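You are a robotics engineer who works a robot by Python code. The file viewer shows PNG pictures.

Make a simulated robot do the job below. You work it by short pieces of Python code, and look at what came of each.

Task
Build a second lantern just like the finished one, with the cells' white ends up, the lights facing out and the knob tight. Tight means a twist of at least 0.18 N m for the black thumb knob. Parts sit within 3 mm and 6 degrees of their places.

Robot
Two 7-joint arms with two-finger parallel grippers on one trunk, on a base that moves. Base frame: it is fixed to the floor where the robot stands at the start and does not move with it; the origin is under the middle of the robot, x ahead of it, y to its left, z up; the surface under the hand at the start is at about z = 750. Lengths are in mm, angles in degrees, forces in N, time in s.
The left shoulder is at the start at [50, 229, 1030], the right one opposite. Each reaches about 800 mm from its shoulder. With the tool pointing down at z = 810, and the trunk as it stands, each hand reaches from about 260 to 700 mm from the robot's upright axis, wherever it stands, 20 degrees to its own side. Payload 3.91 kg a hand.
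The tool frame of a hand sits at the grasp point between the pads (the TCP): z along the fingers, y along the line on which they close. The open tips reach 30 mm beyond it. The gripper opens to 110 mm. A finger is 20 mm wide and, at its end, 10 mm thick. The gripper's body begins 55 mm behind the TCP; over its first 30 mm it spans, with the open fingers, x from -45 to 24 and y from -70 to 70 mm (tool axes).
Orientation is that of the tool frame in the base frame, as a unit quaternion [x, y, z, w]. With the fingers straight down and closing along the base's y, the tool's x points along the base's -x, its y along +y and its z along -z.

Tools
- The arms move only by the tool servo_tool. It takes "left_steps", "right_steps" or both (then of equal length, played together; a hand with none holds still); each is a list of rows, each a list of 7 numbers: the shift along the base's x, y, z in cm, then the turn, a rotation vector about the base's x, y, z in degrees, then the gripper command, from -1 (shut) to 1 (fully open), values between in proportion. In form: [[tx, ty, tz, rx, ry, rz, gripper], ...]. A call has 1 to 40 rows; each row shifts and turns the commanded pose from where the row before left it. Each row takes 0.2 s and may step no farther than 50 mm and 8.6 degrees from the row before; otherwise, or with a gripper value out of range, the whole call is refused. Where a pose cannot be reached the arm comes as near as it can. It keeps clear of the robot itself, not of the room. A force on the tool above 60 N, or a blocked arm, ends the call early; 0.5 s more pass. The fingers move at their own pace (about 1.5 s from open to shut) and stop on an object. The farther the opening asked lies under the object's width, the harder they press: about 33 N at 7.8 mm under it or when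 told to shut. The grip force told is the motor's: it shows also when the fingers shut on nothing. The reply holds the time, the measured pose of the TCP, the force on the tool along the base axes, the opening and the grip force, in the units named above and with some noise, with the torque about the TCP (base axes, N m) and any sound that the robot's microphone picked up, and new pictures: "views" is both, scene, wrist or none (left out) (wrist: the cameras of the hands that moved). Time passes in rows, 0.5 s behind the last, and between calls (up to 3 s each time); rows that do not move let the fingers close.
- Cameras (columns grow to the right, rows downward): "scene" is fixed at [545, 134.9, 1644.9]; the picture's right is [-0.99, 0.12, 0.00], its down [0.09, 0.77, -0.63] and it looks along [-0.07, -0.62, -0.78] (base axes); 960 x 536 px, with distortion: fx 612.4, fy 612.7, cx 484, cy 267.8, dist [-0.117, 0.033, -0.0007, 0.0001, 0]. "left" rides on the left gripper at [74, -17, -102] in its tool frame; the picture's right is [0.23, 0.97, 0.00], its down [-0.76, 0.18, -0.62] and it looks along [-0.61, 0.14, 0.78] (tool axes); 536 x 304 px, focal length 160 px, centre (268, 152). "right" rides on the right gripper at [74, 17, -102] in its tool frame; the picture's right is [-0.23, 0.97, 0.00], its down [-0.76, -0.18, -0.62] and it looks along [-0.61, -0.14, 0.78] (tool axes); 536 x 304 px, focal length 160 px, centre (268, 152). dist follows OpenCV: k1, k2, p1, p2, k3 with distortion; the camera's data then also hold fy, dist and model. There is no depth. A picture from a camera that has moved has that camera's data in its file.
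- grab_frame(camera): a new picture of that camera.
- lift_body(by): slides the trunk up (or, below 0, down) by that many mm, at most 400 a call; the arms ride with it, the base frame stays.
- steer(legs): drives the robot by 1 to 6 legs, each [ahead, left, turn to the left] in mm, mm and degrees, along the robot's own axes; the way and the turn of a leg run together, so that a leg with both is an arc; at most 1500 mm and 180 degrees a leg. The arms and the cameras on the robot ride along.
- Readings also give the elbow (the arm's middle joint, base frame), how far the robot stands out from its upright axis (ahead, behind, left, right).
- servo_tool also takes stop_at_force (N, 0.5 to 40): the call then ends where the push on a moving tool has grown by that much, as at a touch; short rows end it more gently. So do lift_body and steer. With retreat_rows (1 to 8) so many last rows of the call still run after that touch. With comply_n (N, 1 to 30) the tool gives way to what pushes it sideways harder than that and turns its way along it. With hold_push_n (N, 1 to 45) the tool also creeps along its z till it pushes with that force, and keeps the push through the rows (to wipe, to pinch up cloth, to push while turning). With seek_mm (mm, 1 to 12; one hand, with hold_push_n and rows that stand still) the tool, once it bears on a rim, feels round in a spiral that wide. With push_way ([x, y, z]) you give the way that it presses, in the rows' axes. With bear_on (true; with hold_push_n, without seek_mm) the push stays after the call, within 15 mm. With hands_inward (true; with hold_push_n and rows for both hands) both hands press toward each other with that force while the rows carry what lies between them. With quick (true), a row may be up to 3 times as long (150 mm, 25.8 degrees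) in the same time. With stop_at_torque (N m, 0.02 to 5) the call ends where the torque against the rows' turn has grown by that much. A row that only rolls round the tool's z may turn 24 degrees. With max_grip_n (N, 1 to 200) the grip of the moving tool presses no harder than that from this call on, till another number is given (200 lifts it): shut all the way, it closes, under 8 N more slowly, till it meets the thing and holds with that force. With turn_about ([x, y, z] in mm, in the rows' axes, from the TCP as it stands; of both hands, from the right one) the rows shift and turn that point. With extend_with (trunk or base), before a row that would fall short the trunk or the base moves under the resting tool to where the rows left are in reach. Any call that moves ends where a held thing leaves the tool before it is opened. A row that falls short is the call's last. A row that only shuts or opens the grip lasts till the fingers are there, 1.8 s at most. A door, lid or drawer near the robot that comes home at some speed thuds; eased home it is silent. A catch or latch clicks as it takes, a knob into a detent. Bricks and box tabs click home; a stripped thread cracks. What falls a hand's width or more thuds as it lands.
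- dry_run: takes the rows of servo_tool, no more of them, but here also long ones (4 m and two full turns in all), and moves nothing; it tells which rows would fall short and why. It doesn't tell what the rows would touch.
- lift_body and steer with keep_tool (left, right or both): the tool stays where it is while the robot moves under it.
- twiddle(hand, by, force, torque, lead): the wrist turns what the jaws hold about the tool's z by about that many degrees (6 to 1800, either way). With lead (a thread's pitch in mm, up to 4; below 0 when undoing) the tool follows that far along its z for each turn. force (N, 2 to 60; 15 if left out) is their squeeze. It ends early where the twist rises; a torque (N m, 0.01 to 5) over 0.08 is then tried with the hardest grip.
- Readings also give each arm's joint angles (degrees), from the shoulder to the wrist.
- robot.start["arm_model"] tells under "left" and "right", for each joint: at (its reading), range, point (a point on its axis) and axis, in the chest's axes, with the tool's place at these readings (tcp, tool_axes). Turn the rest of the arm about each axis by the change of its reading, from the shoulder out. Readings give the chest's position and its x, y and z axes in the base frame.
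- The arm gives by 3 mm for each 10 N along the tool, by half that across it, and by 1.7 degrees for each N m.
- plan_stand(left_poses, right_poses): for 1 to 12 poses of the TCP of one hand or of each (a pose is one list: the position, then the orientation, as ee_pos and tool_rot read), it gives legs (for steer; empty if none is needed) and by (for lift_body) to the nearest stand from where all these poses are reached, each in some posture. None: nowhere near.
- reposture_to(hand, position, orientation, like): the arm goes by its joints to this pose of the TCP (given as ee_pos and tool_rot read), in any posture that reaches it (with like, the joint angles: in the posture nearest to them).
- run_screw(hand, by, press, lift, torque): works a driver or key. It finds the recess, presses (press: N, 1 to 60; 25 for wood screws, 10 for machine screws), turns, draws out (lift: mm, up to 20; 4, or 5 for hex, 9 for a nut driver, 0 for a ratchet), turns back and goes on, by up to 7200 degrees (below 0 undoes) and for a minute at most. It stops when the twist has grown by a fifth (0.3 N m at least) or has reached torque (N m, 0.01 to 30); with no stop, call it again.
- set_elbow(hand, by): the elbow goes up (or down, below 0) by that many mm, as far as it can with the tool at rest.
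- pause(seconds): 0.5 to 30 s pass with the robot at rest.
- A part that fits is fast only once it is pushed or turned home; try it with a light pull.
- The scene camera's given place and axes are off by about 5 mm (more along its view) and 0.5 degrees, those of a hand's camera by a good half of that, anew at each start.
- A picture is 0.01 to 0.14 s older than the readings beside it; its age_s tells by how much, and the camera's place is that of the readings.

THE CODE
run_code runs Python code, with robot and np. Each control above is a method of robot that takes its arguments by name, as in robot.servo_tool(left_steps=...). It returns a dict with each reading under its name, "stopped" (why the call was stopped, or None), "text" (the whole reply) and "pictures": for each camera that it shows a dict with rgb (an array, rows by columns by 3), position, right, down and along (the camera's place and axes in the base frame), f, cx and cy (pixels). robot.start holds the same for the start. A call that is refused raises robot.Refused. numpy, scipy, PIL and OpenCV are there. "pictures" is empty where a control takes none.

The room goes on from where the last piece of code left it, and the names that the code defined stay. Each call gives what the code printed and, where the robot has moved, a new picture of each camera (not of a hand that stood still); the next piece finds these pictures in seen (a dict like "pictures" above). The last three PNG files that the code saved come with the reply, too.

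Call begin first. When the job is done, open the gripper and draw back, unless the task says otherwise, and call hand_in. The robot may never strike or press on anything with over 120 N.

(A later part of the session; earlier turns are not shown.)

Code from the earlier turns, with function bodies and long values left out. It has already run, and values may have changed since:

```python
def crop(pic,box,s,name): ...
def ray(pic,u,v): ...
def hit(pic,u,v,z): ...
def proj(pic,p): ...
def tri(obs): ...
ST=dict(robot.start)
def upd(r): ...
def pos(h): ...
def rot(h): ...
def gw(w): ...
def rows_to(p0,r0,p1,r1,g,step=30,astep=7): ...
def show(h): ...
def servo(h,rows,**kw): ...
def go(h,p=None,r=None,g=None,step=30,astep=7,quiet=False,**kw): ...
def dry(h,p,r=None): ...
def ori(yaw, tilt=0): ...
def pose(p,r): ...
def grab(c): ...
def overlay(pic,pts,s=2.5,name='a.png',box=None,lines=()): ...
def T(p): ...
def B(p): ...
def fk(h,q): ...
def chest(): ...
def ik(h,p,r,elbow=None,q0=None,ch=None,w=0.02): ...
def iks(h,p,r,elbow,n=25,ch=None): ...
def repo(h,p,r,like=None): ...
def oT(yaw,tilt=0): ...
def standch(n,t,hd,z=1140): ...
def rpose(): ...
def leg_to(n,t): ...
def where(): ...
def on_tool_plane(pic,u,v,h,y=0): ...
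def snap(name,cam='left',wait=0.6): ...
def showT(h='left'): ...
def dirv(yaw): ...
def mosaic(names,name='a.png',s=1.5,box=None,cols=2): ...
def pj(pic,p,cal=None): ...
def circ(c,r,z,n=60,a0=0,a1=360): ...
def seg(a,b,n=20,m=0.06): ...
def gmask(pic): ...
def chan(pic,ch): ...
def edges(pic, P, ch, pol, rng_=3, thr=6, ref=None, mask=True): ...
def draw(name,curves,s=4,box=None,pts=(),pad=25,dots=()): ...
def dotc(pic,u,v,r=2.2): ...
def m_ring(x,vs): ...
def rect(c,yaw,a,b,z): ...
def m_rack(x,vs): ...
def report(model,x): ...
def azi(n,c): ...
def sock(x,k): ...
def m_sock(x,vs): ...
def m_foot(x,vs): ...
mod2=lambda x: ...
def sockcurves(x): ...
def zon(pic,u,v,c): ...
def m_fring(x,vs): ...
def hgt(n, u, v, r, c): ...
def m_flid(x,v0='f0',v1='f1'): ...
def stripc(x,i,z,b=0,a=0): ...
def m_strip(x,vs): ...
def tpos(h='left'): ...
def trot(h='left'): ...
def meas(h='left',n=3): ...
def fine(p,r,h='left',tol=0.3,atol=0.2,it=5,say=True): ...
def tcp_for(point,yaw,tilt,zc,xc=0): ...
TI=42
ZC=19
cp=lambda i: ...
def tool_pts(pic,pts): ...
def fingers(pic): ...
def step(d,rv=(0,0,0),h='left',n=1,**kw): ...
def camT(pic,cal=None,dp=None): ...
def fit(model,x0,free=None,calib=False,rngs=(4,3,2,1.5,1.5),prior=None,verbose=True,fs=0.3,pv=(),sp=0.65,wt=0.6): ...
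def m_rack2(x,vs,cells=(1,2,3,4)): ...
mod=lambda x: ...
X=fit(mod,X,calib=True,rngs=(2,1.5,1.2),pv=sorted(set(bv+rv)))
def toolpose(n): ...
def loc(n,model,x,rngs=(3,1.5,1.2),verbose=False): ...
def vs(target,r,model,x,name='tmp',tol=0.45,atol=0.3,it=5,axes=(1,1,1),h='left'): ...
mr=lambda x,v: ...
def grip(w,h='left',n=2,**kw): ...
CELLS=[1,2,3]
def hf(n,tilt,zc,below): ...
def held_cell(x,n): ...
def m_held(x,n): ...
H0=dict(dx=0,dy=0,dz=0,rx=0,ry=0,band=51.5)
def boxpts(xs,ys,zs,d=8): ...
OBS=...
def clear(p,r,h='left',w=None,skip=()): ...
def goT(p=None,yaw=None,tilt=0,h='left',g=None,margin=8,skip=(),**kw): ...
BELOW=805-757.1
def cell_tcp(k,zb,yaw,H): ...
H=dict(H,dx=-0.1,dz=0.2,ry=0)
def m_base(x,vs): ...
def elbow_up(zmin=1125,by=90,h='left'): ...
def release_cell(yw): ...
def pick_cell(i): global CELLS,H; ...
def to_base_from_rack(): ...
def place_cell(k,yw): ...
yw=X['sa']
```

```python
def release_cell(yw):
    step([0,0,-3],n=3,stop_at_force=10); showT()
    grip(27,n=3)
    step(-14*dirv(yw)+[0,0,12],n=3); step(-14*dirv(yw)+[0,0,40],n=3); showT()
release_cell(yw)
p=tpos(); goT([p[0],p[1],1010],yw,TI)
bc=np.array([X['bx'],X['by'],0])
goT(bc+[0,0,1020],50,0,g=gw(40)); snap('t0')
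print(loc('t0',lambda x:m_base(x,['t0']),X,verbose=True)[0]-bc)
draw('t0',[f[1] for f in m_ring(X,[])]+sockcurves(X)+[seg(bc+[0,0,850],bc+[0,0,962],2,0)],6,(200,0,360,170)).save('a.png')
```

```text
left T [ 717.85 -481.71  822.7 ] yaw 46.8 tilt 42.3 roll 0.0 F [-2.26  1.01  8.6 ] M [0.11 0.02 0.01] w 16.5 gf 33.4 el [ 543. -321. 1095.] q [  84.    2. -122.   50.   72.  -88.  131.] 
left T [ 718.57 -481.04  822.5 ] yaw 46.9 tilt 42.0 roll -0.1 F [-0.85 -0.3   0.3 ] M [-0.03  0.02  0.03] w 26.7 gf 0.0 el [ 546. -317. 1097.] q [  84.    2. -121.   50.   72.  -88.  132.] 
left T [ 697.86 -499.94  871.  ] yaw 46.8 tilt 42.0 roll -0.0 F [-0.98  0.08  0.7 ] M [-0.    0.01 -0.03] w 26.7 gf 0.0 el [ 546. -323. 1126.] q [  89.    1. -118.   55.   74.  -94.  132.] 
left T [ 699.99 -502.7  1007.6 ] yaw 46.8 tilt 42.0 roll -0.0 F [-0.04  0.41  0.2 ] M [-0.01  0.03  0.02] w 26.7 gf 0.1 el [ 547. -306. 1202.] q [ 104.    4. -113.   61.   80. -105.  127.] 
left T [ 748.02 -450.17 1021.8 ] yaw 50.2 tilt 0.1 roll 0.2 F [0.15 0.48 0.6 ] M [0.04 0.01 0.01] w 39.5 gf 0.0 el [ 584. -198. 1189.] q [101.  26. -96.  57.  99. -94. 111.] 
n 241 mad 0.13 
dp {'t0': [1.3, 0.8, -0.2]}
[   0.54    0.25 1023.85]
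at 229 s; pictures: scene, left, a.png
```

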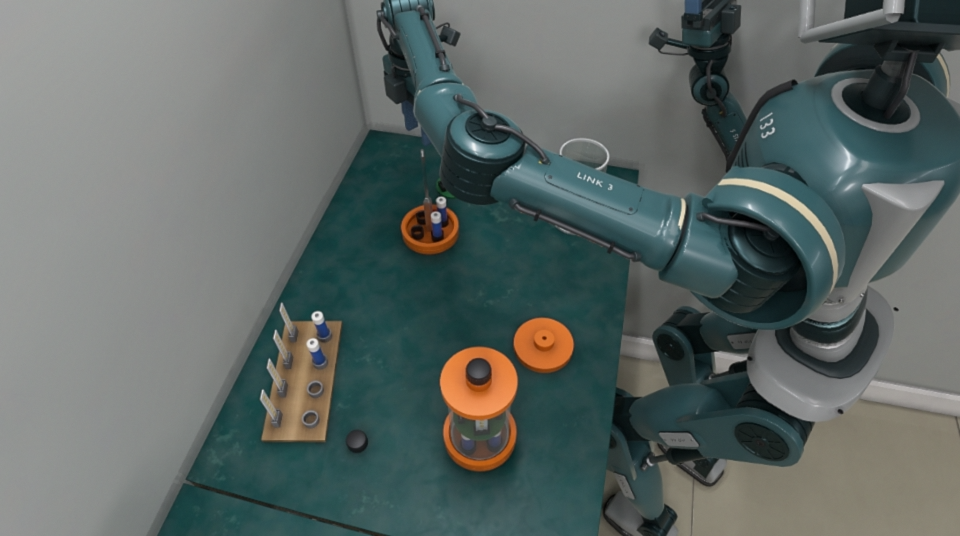

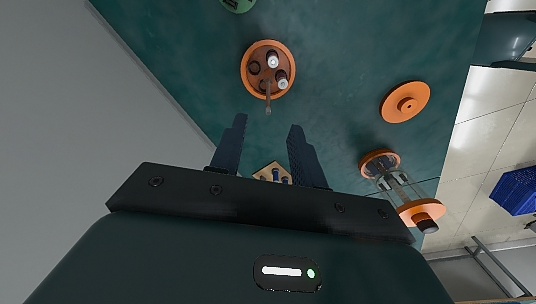

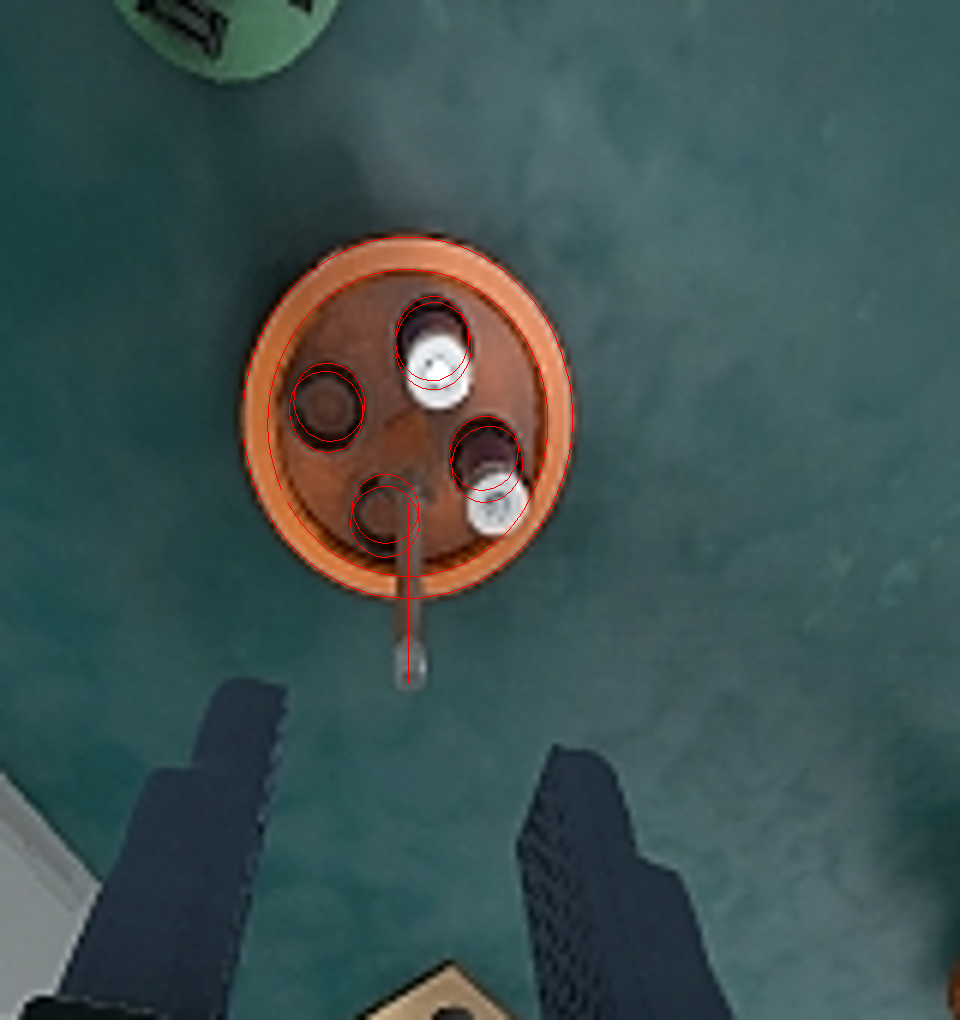

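```python
goT(bc+[0,0,940],50,0,step=12,skip=('rod',),stop_at_force=5); assert not ST['stopped']
vs(bc+[0,0,940],ori(50,0),m_base,X,'t1',tol=0.7,atol=0.4,axes=(1,1,0),it=3)
grip(14,n=2); grip(0,n=3)
upd(robot.pause(seconds=1)); showT()
step([0,0,5],n=5,stop_at_force=12); upd(robot.pause(seconds=1)); showT()
snap('t2'); draw('t2',[f[1] for f in m_ring(X,[])]+sockcurves(X),6,(200,20,360,190)).save('a.png')
```

```text
left T [ 744.41 -451.96  939.7 ] yaw 49.8 tilt -0.1 roll -0.2 F [ 0.48 -0.15  0.8 ] M [-0.01 -0.   -0.01] w 39.5 gf 0.0 el [ 589. -195. 1153.] q [ 93.  27. -98.  60.  96. -85. 112.] 
  vs [ 0.74  0.22 -0.  ] [0.23 0.06 0.29] dp [ 0.74 -0.41  0.74]
  vs [-0.94  0.81 -0.  ] [-0.38  0.01 -0.14] dp [ 0.27 -1.19 -0.54]
  vs [ 0.09 -0.86 -0.  ] [ 0.4  -0.35  0.29] dp [-0.2   0.9   0.83]
  vs [ 0.58 -0.84 -0.  ] [ 0.2   0.11 -0.28] dp [1.31 0.42 0.08]
left T [ 745.58 -451.34  940.1 ] yaw 50.3 tilt 0.2 roll 0.2 F [ 0.07 -0.19  0.5 ] M [0.03 0.03 0.  ] w 13.7 gf 0.0 el [ 589. -193. 1156.] q [ 93.  27. -98.  60.  96. -86. 113.] 
left T [ 745.58 -451.34  940.3 ] yaw 50.2 tilt 0.2 roll -0.2 F [ 2.05 -1.93  0.2 ] M [-0.08 -0.06  0.01] w 5.5 gf 33.4 el [ 589. -197. 1156.] q [ 93.  27. -98.  60.  96. -85. 113.] 
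left T [ 745.54 -451.25  940.3 ] yaw 50.2 tilt 0.2 roll -0.2 F [ 2.31 -2.37 -0.2 ] M [-0.03 -0.06  0.02] w 5.5 gf 32.9 el [ 589. -197. 1156.] q [ 93.  27. -98.  60.  96. -85. 113.] 
left T [ 748.1  -450.99  943.1 ] yaw 50.3 tilt 0.1 roll -0.0 F [ 0.38 -0.18 -9.  ] M [-0.01 -0.03  0.  ] w 5.5 gf 32.9 el [ 590. -194. 1153.] q [ 93.  27. -98.  60.  96. -86. 113.]
at 243 s; pictures: scene, left, a.png
```

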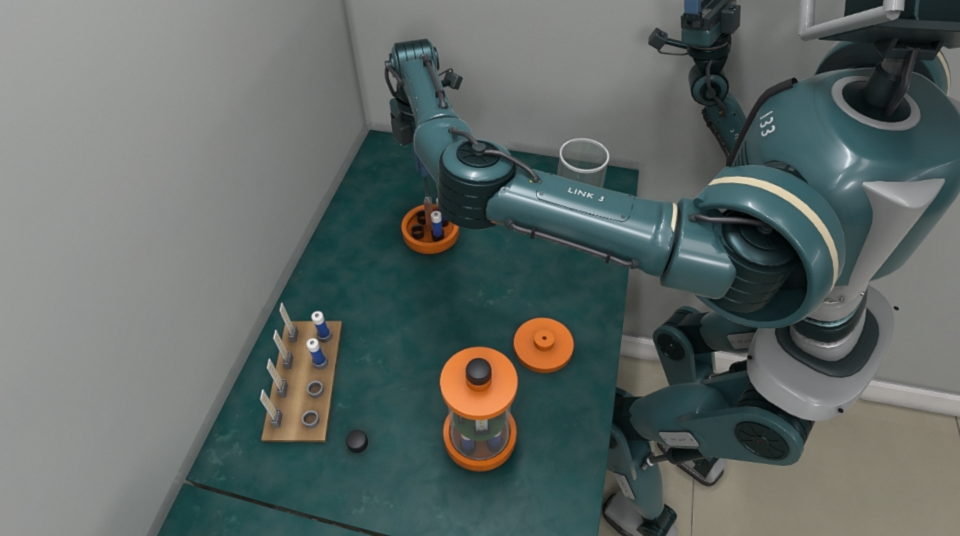

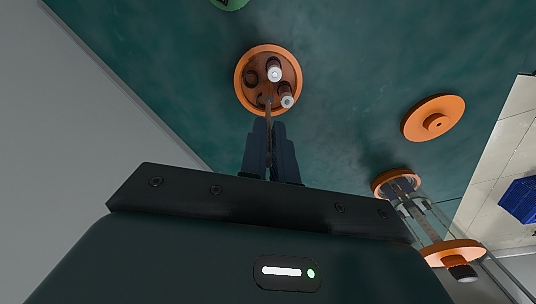

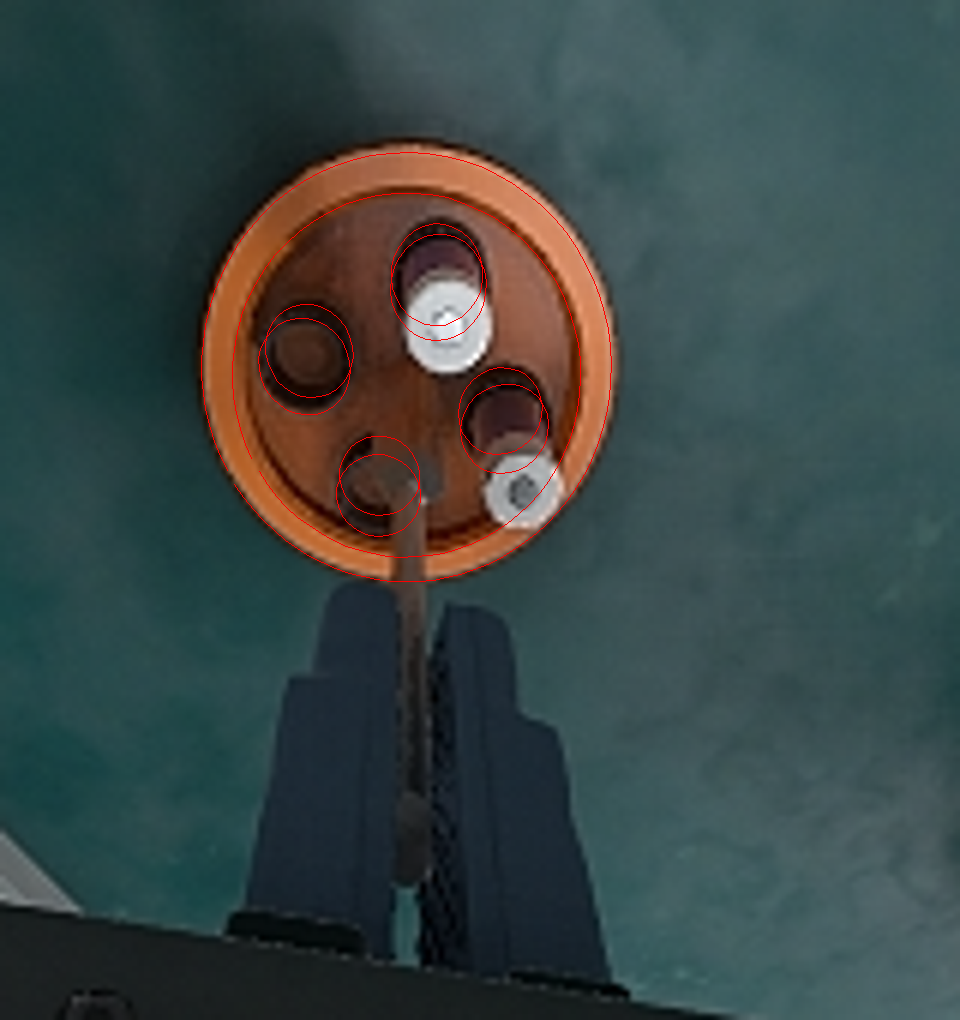

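```python
step([0,0,3],n=3,stop_at_force=6); upd(robot.pause(seconds=1)); showT()
fz=ST['left_ft_force'][2]
if fz>-11 and not ST['stopped']:
    print(robot.dry_run(left_steps=[[0,0,0,0,0,-5,-1]]*36)['text'])
    step([0,0,0],[0,0,-30],n=10,stop_at_torque=0.15); showT()
    snap('t3'); draw('t3',[f[1] for f in m_ring(X,[])]+sockcurves(dict(X,sa=X['sa']-30)),6,(200,20,360,190)).save('a.png')
```

```text
left T [ 745.92 -451.11  945.  ] yaw 50.3 tilt 0.1 roll 0.1 F [ 0.32  0.   -8.5 ] M [ 0.01  0.03 -0.01] w 5.5 gf 33.1 el [ 590. -194. 1155.] q [ 93.  27. -98.  60.  96. -86. 113.] 
every row is in reach
left T [ 747.18 -450.78  947.1 ] yaw 20.3 tilt -0.1 roll 0.1 F [ 0.04 -0.41 -8.5 ] M [ 0.04 -0.03  0.01] w 5.5 gf 33.0 el [ 587. -192. 1154.] q [ 94.  27. -98.  60.  96. -86.  83.]
at 248 s; pictures: scene, left, a.png
```

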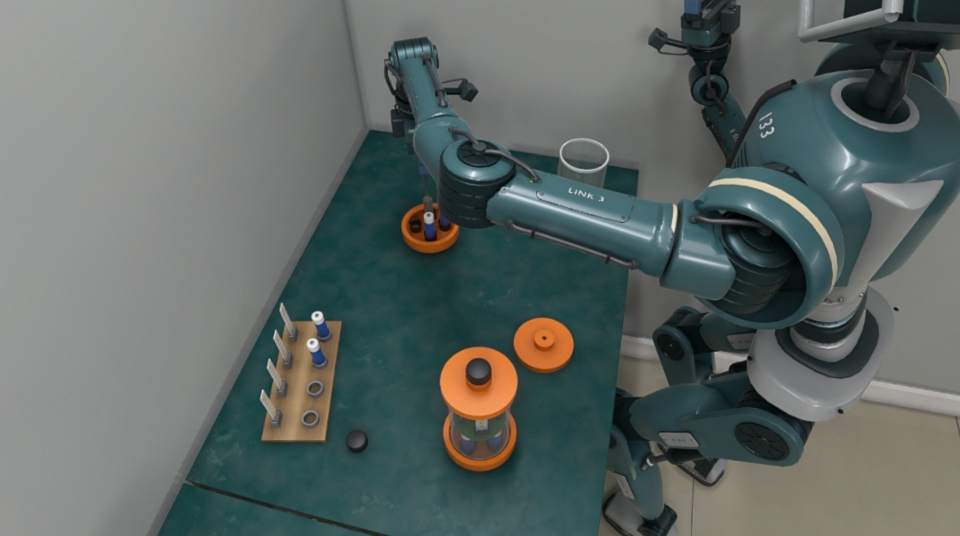

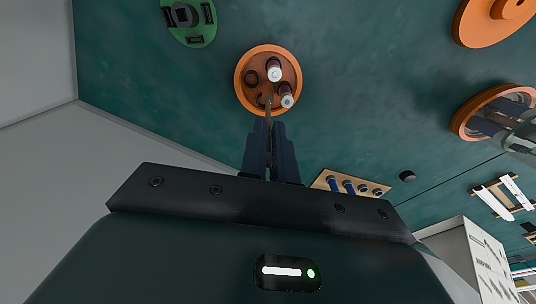

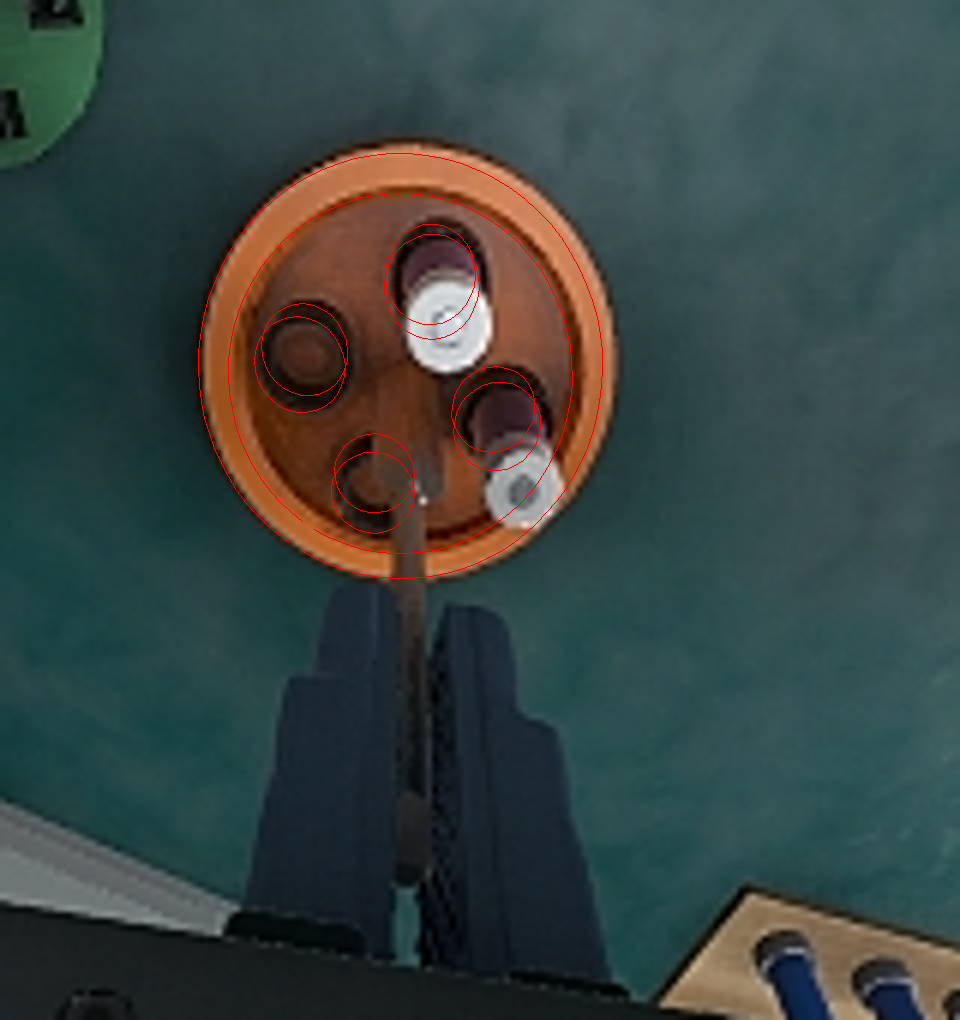

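```python
step([0,0,0],[0,0,-162],n=40); showT()
def setdown(maxd=10):
    for i in range(maxd):
        step([0,0,-1.2]); upd(robot.pause(seconds=0.5)); fz=ST['left_ft_force'][2]; print(round(fz,1),end=' ')
        if fz>-1.2: break
    print()
setdown(); showT()
grip(40,n=3); snap('t4')
step([0,0,85],n=5); showT(); snap('t5')
X['sa']-=192; X['sa']%=90
X=fit(lambda x:m_base(x,['t4','t5']),X,free=['bx','by','sa'],pv=['t4','t5'],rngs=(3,2,1.5,1.2))
mosaic([draw(n,[f[1] for f in m_ring(X,[])]+sockcurves(X),6,(210,30,330,130)) for n in('t4','t5')],'a.png')
```

```text
left T [ 746.4  -449.46  946.5 ] yaw -141.6 tilt 0.4 roll -0.3 F [ 0.03  0.22 -8.8 ] M [ 0.01  0.01 -0.04] w 5.5 gf 33.3 el [ 590. -192. 1150.] q [ 93.  27. -96.  60.  94. -88. -79.] 
-9.0 -7.9 -9.0 -9.3 -5.7 -2.6 -0.5 
left T [ 744.41 -451.33  940.7 ] yaw -141.9 tilt 0.2 roll -0.0 F [ 1.95  0.79 -0.5 ] M [ 0.   -0.06  0.05] w 5.5 gf 32.4 el [ 591. -196. 1148.] q [ 92.  27. -96.  60.  94. -87. -79.] 
left T [ 746.49 -450.92  940.8 ] yaw -141.9 tilt 0.2 roll -0.0 F [-0.04  0.41  0.  ] M [-0.01  0.01 -0.03] w 39.5 gf 0.1 el [ 591. -194. 1145.] q [ 92.  27. -96.  60.  94. -87. -79.] 
left T [ 745.06 -448.66 1026.8 ] yaw -141.9 tilt 0.1 roll -0.0 F [0.5  0.07 0.2 ] M [-0.01 -0.01  0.01] w 39.5 gf 0.0 el [ 589. -195. 1182.] q [ 99.  27. -91.  59.  96. -96. -80.] 
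n 455 mad 0.15 bx=745.72(0.46) by=-452.17(0.47) sa=34.63(0.29)
dp {'t4': [0.2, 0.7, 0.1], 't5': [-0.2, -0.8, 0.2]}
at 267 s; pictures: scene, left, a.png
```

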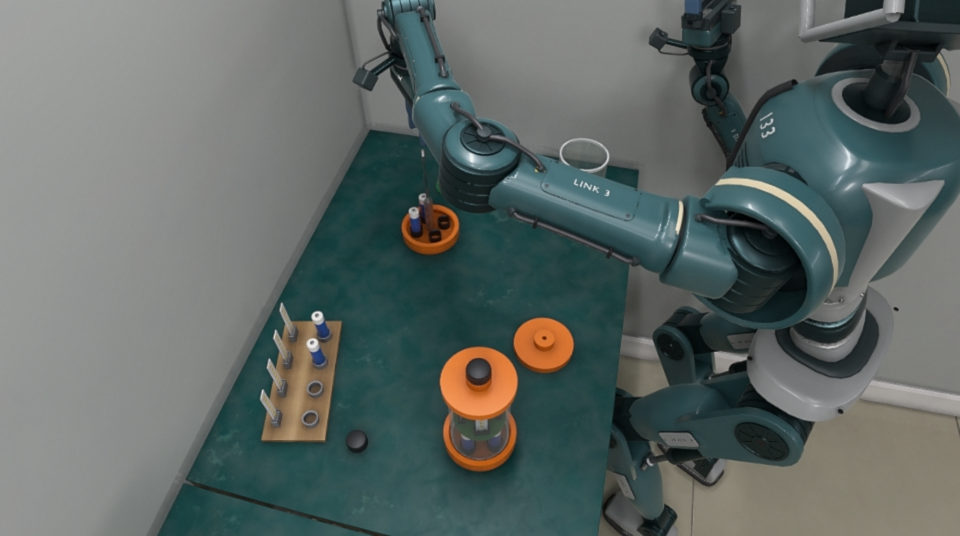

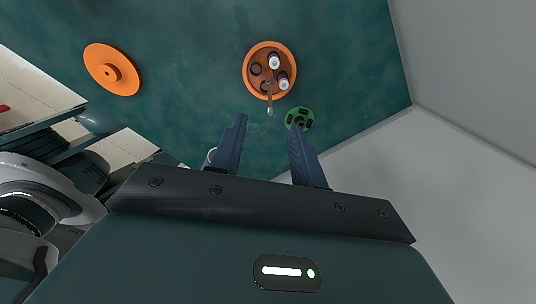

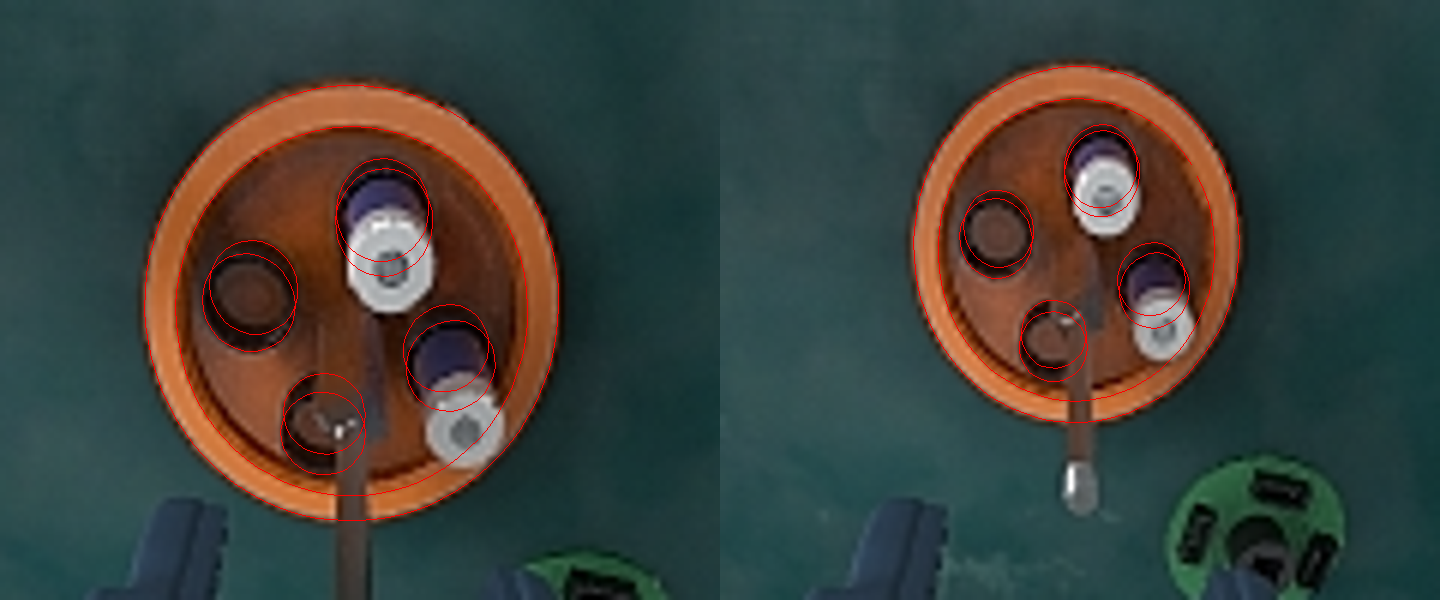

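```python
OBS['rod']=(X['bx'],X['by'],3,961); OBS['base']=(X['bx'],X['by'],55,774)
goT([750,-380,1025],-60,10)
pick_cell(2)
to_base_from_rack()
goT([700,-390,945],-35,TI); elbow_up()
goT([680,-455,950],0,TI); elbow_up()
yw=X['sa']
goT(cell_tcp(2,885,yw,H)-28*dirv(yw),yw,TI)
place_cell(2,yw)
```

```text
left T [ 749.29 -380.85 1024.3 ] yaw -59.8 tilt 9.9 roll -0.3 F [0.11 0.89 0.6 ] M [-0.03  0.04 -0.03] w 39.5 gf 0.1 el [ 582.  -94. 1180.] q [101.  45. -93.  79.  96. -86.   3.] 
left T [ 799.8 -228.6  945.5] yaw -19.8 tilt 42.1 roll 0.3 F [ 0.19 -0.25 -0.5 ] M [ 0.04  0.01 -0.01] w 33.8 gf 0.0 el [ 505.   51. 1133.] q [ 87.  77. -97. 105.  54. -51.  52.] 
left T [ 822.16 -127.53  931.8 ] yaw -10.3 tilt 42.2 roll 0.1 F [ 0.63  0.01 -0.9 ] M [ 0.02  0.02 -0.02] w 33.8 gf 0.0 el [ 469.   84. 1134.] q [ 84.  85. -96. 100.  56. -46.  49.] 
left T [ 828.9  -125.91  864.5 ] yaw -10.0 tilt 41.8 roll 0.0 F [-0.06 -0.44 -0.2 ] M [-0.01 -0.01  0.05] w 33.8 gf 0.0 el [ 487.   71. 1122.] q [ 76.  81. -98.  93.  49. -37.  57.] 
  elbow [ 487.   71. 1122.] -> [ 505.   54. 1164.]
  vs [ 2.31  1.6  -2.88] [-0.11 -0.33 -0.09] dp [-0.96  0.81  0.36]
  vs [ 0.01 -0.8  -0.43] [-0.01 -0.2  -0.21] dp [-0.51  0.8  -0.4 ]
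left T [ 833.1  -123.38  818.9 ] yaw -9.8 tilt 41.8 roll 0.1 F [ 0.3  -0.85  0.1 ] M [-0.03 -0.    0.03] w 33.8 gf 0.1 el [ 514.   41. 1139.] q [  98.   74. -134.   88.   42.  -26.   74.] 
  vs [-1.3  -0.45 -0.72] [ 0.03 -0.27 -0.09] dp [ 0.06  0.25 -0.74]
  vs [ 0.24 -0.28  0.12] [ 0.03 -0.36 -0.17] dp [-0.71  0.58 -1.29]
left T [ 832.35 -124.28  818.2 ] yaw -10.0 tilt 41.8 roll 0.0 F [ 0.86 -0.33  0.5 ] M [ 0.04 -0.02 -0.02] w 17.0 gf 33.8 el [ 513.   45. 1136.] q [  95.   74. -131.   88.   41.  -27.   74.] 
in hand [ 0.66 -0.22  0.13]
left T [ 832.6  -121.97  889.7 ] yaw -9.9 tilt 41.6 roll 0.1 F [ 0.   -0.32 -0.1 ] M [-0.02  0.03  0.04] w 17.0 gf 32.9 el [ 485.   71. 1138.] q [ 100.   81. -121.   94.   54.  -38.   55.] 
n 66 mad 0.16 dx=1.38(0.52) dy=0.16(0.19) dz=0.70(0.38) rx=-0.13(0.51) ry=-0.51(0.85) band=50.68(0.28)
left T [ 823.92 -124.69  944.6 ] yaw -9.8 tilt 42.2 roll 0.2 F [ 0.19  0.07 -0.1 ] M [-0.    0.01 -0.03] w 17.0 gf 32.9 el [ 471.   87. 1143.] q [ 105.   86. -116.  100.   58.  -47.   49.] 
left T [ 796.35 -230.55  946.1 ] yaw -20.1 tilt 42.0 roll -0.3 F [-0.67  0.72 -0.2 ] M [-0.01  0.01  0.03] w 17.0 gf 33.0 el [ 503.   52. 1149.] q [ 101.   76. -113.  106.   56.  -48.   54.] 
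left T [ 701.92 -387.48  944.9 ] yaw -35.4 tilt 41.9 roll 0.0 F [-0.78  1.32 -0.5 ] M [0.03 0.02 0.  ] w 17.0 gf 32.9 el [ 559.  -27. 1162.] q [ 100.   59. -112.  116.   48.  -54.   69.] 
left T [ 679.59 -454.74  949.3 ] yaw 0.2 tilt 42.0 roll -0.1 F [ 0.16  0.16 -0.5 ] M [-0.03  0.03  0.02] w 17.0 gf 32.9 el [ 590. -169. 1161.] q [  96.   32. -107.  105.   51.  -87.  108.] 
left T [ 690.45 -491.2   946.  ] yaw 34.6 tilt 42.0 roll 0.1 F [ 0.38 -0.18 -0.3 ] M [-0.01 -0.03  0.  ] w 17.0 gf 33.1 el [ 571. -269. 1140.] q [  91.   13. -101.   75.   60. -105.  124.] 
left T [ 690.29 -490.73  914.  ] yaw 34.6 tilt 42.0 roll -0.3 F [-0.25  0.12 -0.2 ] M [ 0.01 -0.02 -0.02] w 17.0 gf 33.1 el [ 571. -270. 1130.] q [  89.   12. -104.   74.   59. -101.  127.] 
  (clear 20 rod)
left T [ 706.11 -481.16  854.2 ] yaw 34.7 tilt 42.0 roll 0.4 F [-0.02 -0.85 -0.5 ] M [-0.    0.01  0.01] w 17.0 gf 33.0 el [ 566. -270. 1091.] q [  83.   12. -106.   68.   55.  -96.  126.] 
n 217 mad 0.15 sa=34.76(0.34)
dp {'i': [-0.0, -0.6, -1.2]}
  (clear 13 rod)
left T [ 711.06 -473.81  843.9 ] yaw 34.6 tilt 41.7 roll -0.2 F [ 0.53  0.29 -0.4 ] M [-0.02  0.03  0.01] w 17.0 gf 33.3 el [ 569. -264. 1092.] q [  82.   13. -106.   68.   54.  -94.  126.] 
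  vs [ 1.5   0.38 -0.  ] [ 0.18 -0.07  0.05] dp [-0.58 -0.61  0.24]
  vs [ 0.53  1.18 -0.  ] [ 0.34 -0.06  0.02] dp [ 0.75 -0.73 -0.62]
  vs [-0.74 -0.67 -0.  ] [ 0.22 -0.04  0.06] dp [ 1.16 -0.86 -0.2 ]
  vs [ 0.13 -0.46 -0.  ] [ 0.15  0.03 -0.01] dp [-0.48 -0.65  0.64]
left T [ 712.64 -475.59  821.9 ] yaw 34.5 tilt 42.0 roll -0.4 F [0.32 0.   1.2 ] M [-0.01 -0.   -0.02] w 17.0 gf 33.3 el [ 565. -270. 1073.] q [  79.   12. -107.   66.   52.  -92.  126.] stopped in row 14 (left hand): the force on the tool changed by as much as was asked; the commanded pose now lies on the row's line, as far along as the tool got
seat z [ 711.76 -475.63  823.07]
at 306 s; pictures: scene, left, p2.png
```

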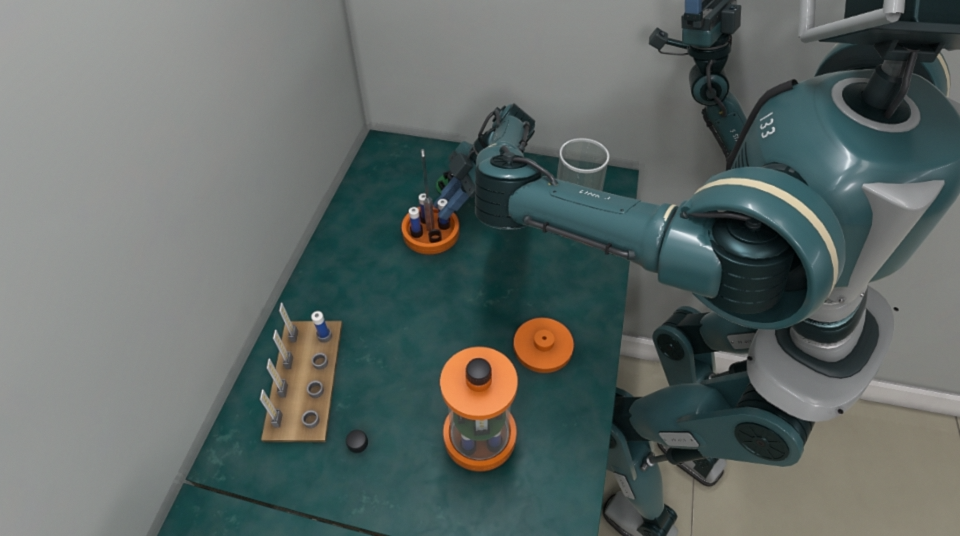

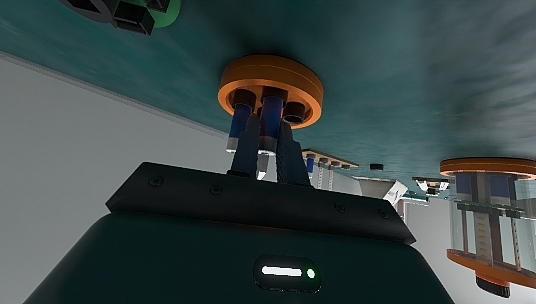

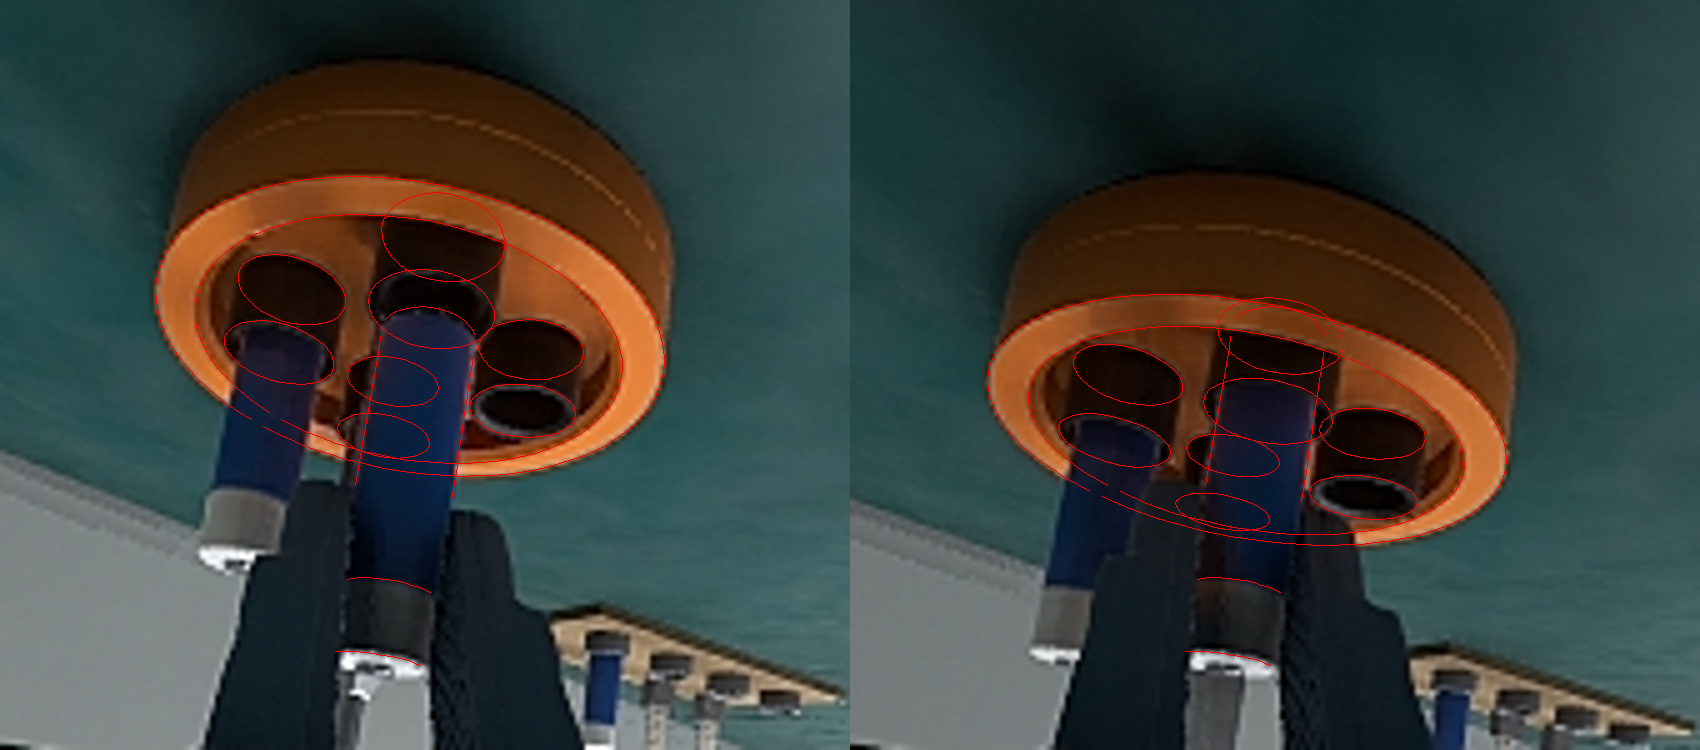

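```python
release_cell(yw)
p=tpos(); goT([p[0],p[1],950],yw,TI); elbow_up(1170)
goT([680,-455,950],0,TI)
goT([700,-390,945],-35,TI); elbow_up()
pick_cell(1)
to_base_from_rack()
yw=X['sa']-90
goT([720,-360,945],-45,TI); elbow_up(1180)
place_cell(1,yw)
```

```text
left T [ 712.41 -475.25  821.8 ] yaw 34.6 tilt 42.0 roll -0.6 F [ 1.13 -1.72  3.9 ] M [-0.1  -0.06 -0.01] w 17.0 gf 32.9 el [ 567. -269. 1076.] q [  79.   12. -107.   66.   52.  -92.  127.] 
left T [ 711.59 -473.2   822.4 ] yaw 34.4 tilt 42.0 roll -0.6 F [-0.34 -0.54 -0.2 ] M [-0.02  0.03  0.03] w 26.9 gf 0.1 el [ 567. -269. 1076.] q [  79.   12. -107.   66.   52.  -92.  127.] 
left T [ 690.61 -491.04  871.2 ] yaw 34.5 tilt 42.2 roll -0.3 F [ 1.02 -0.49 -0.4 ] M [-0.02 -0.01  0.04] w 26.9 gf 0.1 el [ 566. -276. 1095.] q [  83.   11. -103.   71.   54.  -99.  127.] 
  (clear 22 tube)
left T [ 690.52 -489.27  950.5 ] yaw 35.0 tilt 41.7 roll 0.0 F [-0.79  0.15 -0.5 ] M [ 0.03 -0.01 -0.01] w 26.9 gf 0.0 el [ 571. -263. 1140.] q [  91.   14.  -99.   76.   59. -106.  124.] 
  elbow [ 571. -263. 1140.] -> [ 545. -300. 1234.]
left T [ 681.45 -453.99  951.2 ] yaw -0.1 tilt 42.0 roll -0.1 F [-0.15 -0.79  0.6 ] M [ 0.04 -0.03  0.06] w 26.9 gf 0.1 el [ 575. -188. 1234.] q [ 112.   26. -126.  105.   61.  -74.  116.] 
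left T [ 698.63 -391.71  945.4 ] yaw -34.9 tilt 42.6 roll 0.2 F [ 0.24  0.83 -0.3 ] M [ 0.02 -0.02 -0.03] w 26.9 gf 0.1 el [ 561.  -36. 1192.] q [ 110.   55. -125.  117.   48.  -50.   76.] 
left T [ 798.6  -230.29  944.3 ] yaw -20.2 tilt 41.6 roll -0.3 F [0.25 0.19 0.6 ] M [-0.    0.01  0.01] w 33.9 gf 0.1 el [ 510.   48. 1159.] q [ 109.   75. -121.  105.   57.  -46.   55.] 
left T [ 836.58 -175.99  931.7 ] yaw -10.0 tilt 41.8 roll 0.0 F [0.42 1.52 0.7 ] M [ 0.03 -0.01  0.03] w 33.9 gf 0.0 el [ 509.   51. 1153.] q [ 106.   76. -120.   97.   56.  -46.   58.] 
left T [ 842.36 -175.24  863.5 ] yaw -10.0 tilt 41.9 roll 0.0 F [ 0.57 -0.12  0.8 ] M [-0.01 -0.03  0.03] w 33.9 gf 0.0 el [ 524.   30. 1142.] q [  94.   71. -121.   90.   47.  -36.   68.] 
  vs [ 2.5   0.21 -1.75] [-0.1  -0.06 -0.01] dp [-0.15  0.1  -0.76]
  vs [ 0.49 -0.87 -0.43] [-0.26 -0.16  0.05] dp [-0.6  -0.71  0.65]
left T [ 844.81 -172.26  822.3 ] yaw -10.0 tilt 41.8 roll 0.2 F [-0.51  0.25 -0.4 ] M [-0.02  0.02  0.  ] w 33.9 gf 0.0 el [ 533.   18. 1122.] q [  87.   68. -120.   86.   42.  -32.   75.] 
  vs [ 0.12 -2.14 -3.12] [-0.15 -0.08  0.06] dp [-1.08  0.58 -0.13]
  vs [0.34 0.38 0.8 ] [-0.15 -0.03 -0.04] dp [-0.09 -0.88 -0.48]
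  vs [0.28 0.21 0.77] [-0.15 -0.02 -0.05] dp [-0.09 -0.86 -0.47]
  vs [-0.48 -0.96 -0.3 ] [-0.18 -0.05 -0.05] dp [-0.92 -0.89 -0.73]
left T [ 845.18 -173.93  817.9 ] yaw -10.0 tilt 42.1 roll 0.2 F [-0.5  -0.39  0.5 ] M [-0.03 -0.03  0.02] w 16.8 gf 32.9 el [ 535.   21. 1124.] q [  87.   68. -120.   86.   40.  -32.   76.] 
in hand [-0.43 -0.85 -0.24]
left T [ 845.11 -175.23  890.4 ] yaw -9.9 tilt 42.1 roll 0.3 F [ 0.76  0.26 -0.7 ] M [0.01 0.   0.02] w 16.8 gf 33.2 el [ 519.   38. 1149.] q [  98.   73. -120.   92.   51.  -40.   63.] 
n 66 mad 0.14 dx=0.68(0.51) dy=0.07(0.20) dz=0.57(0.38) rx=-0.14(0.50) ry=-0.31(0.85) band=50.56(0.27)
left T [ 834.05 -173.91  946.4 ] yaw -10.0 tilt 41.7 roll -0.0 F [-0.03  0.09 -0.6 ] M [-0.03  0.04 -0.02] w 16.8 gf 32.9 el [ 500.   54. 1151.] q [ 104.   77. -116.   98.   57.  -48.   56.] 
left T [ 801.8  -230.66  945.1 ] yaw -20.2 tilt 42.3 roll -0.0 F [-0.13  0.38  0.3 ] M [ 0.01  0.03 -0.01] w 16.8 gf 33.7 el [ 508.   49. 1154.] q [ 105.   75. -118.  105.   56.  -46.   55.] 
left T [ 717.57 -360.49  943.  ] yaw -44.8 tilt 42.1 roll -0.2 F [ 0.54 -0.02  0.  ] M [ 0.02  0.01 -0.01] w 16.8 gf 32.8 el [ 545.    4. 1168.] q [ 106.   64. -120.  113.   58.  -40.   51.] 
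  elbow [ 545.    4. 1168.] -> [ 543.  -23. 1228.]
left T [ 709.1  -398.32  913.9 ] yaw -55.7 tilt 41.8 roll 0.2 F [ 0.   0.  -0.7] M [ 0.01  0.01 -0.02] w 16.8 gf 33.1 el [ 560.  -47. 1208.] q [ 115.   52. -138.  109.   58.  -24.   53.] 
  (clear 19 rod)
left T [ 720.09 -410.04  854.1 ] yaw -55.5 tilt 42.2 roll 0.1 F [-0.22  0.03 -0.4 ] M [-0.01 -0.03 -0.02] w 16.8 gf 33.9 el [ 573.  -61. 1155.] q [  97.   51. -127.  101.   48.  -24.   55.] 
n 205 mad 0.17 sa=34.81(0.34)
dp {'i': [0.8, 0.7, -0.8]}
  (clear 12 rod)
left T [ 722.17 -419.91  844.5 ] yaw -55.2 tilt 42.1 roll -0.0 F [-0.03 -0.22 -0.2 ] M [ 0.04  0.   -0.01] w 16.8 gf 33.9 el [ 578.  -71. 1145.] q [  95.   50. -126.   99.   46.  -24.   57.] 
  vs [ 1.18  1.65 -0.  ] [ 0.12  0.21 -0.27] dp [ 0.38 -0.94  0.08]
  vs [-0.84  0.18 -0.  ] [-0.31 -0.36  0.22] dp [-0.77 -0.74  0.23]
  vs [ 0.4   0.28 -0.  ] [ 0.08  0.16 -0.23] dp [ 0.35  0.05 -0.34]
left T [ 721.63 -417.77  822.5 ] yaw -55.1 tilt 42.2 roll 0.1 F [ 0.89 -0.11  0.6 ] M [ 0.01 -0.03  0.05] w 16.8 gf 32.8 el [ 576.  -71. 1122.] q [  88.   50. -121.   97.   44.  -24.   56.] stopped in row 14 (left hand): the force on the tool changed by as much as was asked; the commanded pose now lies on the row's line, as far along as the tool got
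seat z [ 721.62 -418.9   823.32]
at 348 s; pictures: scene, left, p1.png
```

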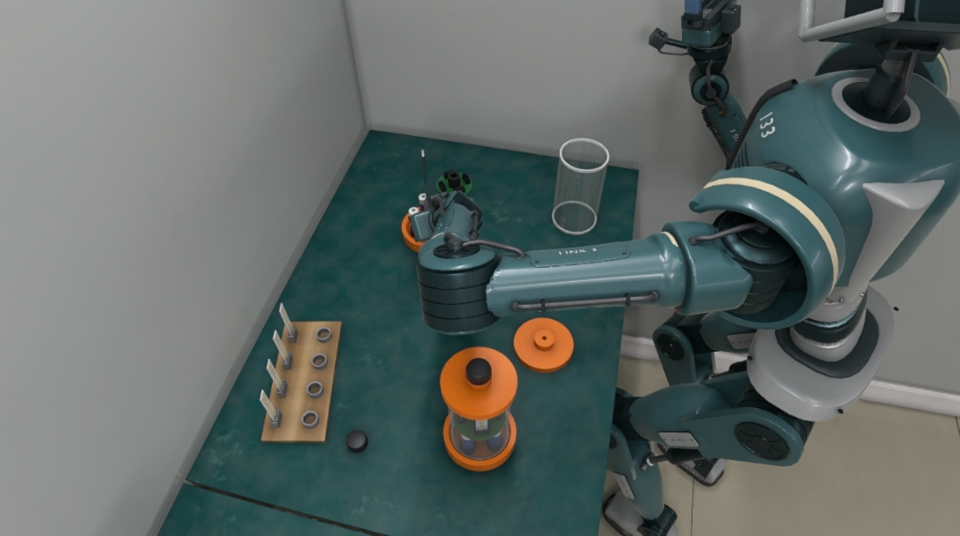

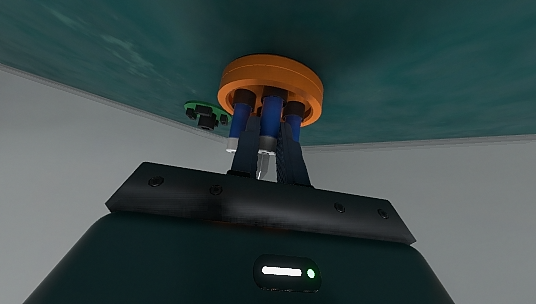

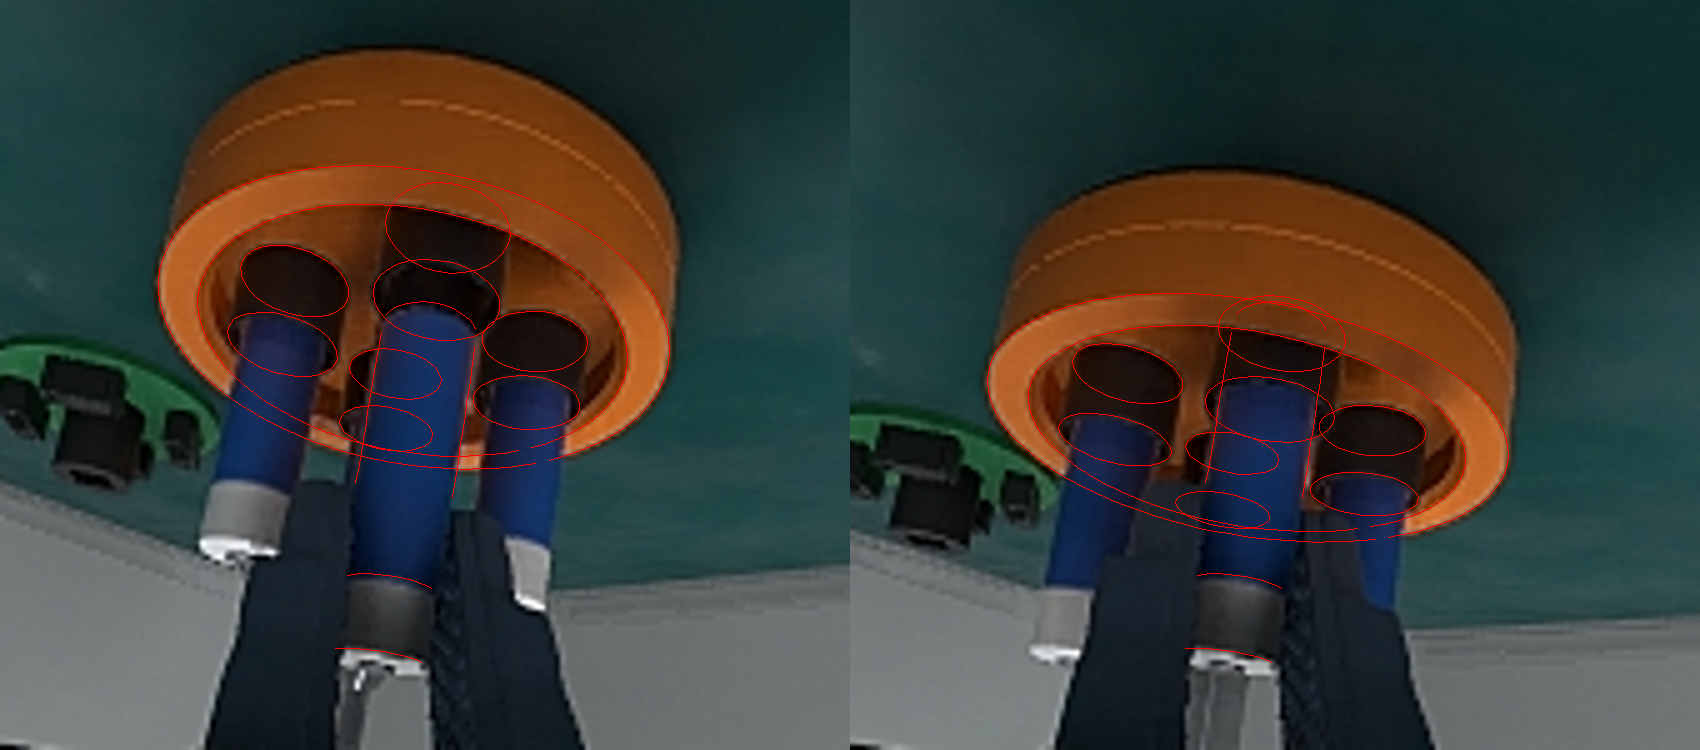

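```python
release_cell(yw)
goT([670,-400,930],-50,30,g=gw(90)); elbow_up(1170)
goT([650,-490,900],-40,20); snap('d0')
goT([665,-550,850],-35,15); snap('d1')
goT([675,-560,815],-30,28); snap('d2')
goT([665,-570,870],-5,20); snap('d3')
mosaic([draw(n,[],5,None,[[741+a,-597+b,760] for a,b in((42,0),(-42,0),(0,42),(0,-42))],pad=20) for n in ('d0','d1','d2','d3','b3','b2')],'a.png',cols=3)
```

```text
left T [ 721.38 -417.65  822.4 ] yaw -55.1 tilt 42.5 roll 0.1 F [0.42 1.52 5.1 ] M [ 0.07 -0.07  0.04] w 16.8 gf 32.7 el [ 578.  -69. 1122.] q [  88.   50. -121.   97.   43.  -24.   56.] 
left T [ 721.51 -417.71  822.4 ] yaw -55.1 tilt 42.3 roll 0.1 F [ 0.87 -0.97  0.2 ] M [ 0.06 -0.01 -0.01] w 26.6 gf 0.0 el [ 579.  -71. 1125.] q [  88.   50. -121.   97.   44.  -24.   56.] 
left T [ 708.78 -393.77  870.7 ] yaw -55.1 tilt 42.3 roll 0.1 F [ 0.89 -0.43 -0.8 ] M [-0.    0.03 -0.02] w 26.6 gf 0.0 el [ 566.  -33. 1149.] q [  96.   57. -122.  107.   50.  -28.   50.] 
left T [ 667.49 -400.81  931.8 ] yaw -50.0 tilt 29.9 roll 0.1 F [ 0.25 -0.12 -1.3 ] M [ 0.01  0.   -0.02] w 90.3 gf 0.1 el [ 566.  -46. 1189.] q [ 107.   54. -119.  114.   70.  -49.   48.] 
left T [ 649.19 -491.67  900.7 ] yaw -40.0 tilt 19.6 roll -0.2 F [-0.07  0.5  -1.4 ] M [-0.02 -0.04 -0.01] w 90.3 gf 0.1 el [ 588. -165. 1183.] q [ 101.   31. -116.   97.   80.  -58.   60.] 
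  (clear 29 rod)
left T [ 665.05 -551.8   848.9 ] yaw -35.2 tilt 14.9 roll 0.2 F [-0.06 -0.13  0.  ] M [ 0.01  0.   -0.02] w 90.3 gf 0.1 el [ 582. -248. 1144.] q [  92.   17. -115.   74.   86.  -59.   56.] 
  (clear 10 tube)
left T [ 674.18 -559.1   814.9 ] yaw -29.7 tilt 27.9 roll -0.1 F [-0.34 -0.54  0.4 ] M [-0.01  0.01  0.  ] w 90.3 gf 0.1 el [ 579. -253. 1132.] q [  91.   15. -122.   78.   66.  -50.   80.] 
Traceback (most recent call last):
  File "code46", line 7, in <module>
    goT([665,-570,870],-5,20); snap('d3')
    ~~~^^^^^^^^^^^^^^^^^^^^^^
  File "code34", line 21, in goT
    if worst[0]<margin: raise Exception('clearance %.0f to %s'%worst)
                        ^^^^^^^^^^^^^^^^^^^^^^^^^^^^^^^^^^^^^^^^^^^^^
Exception: clearance 0 to tube
at 358 s; pictures: scene, left
```

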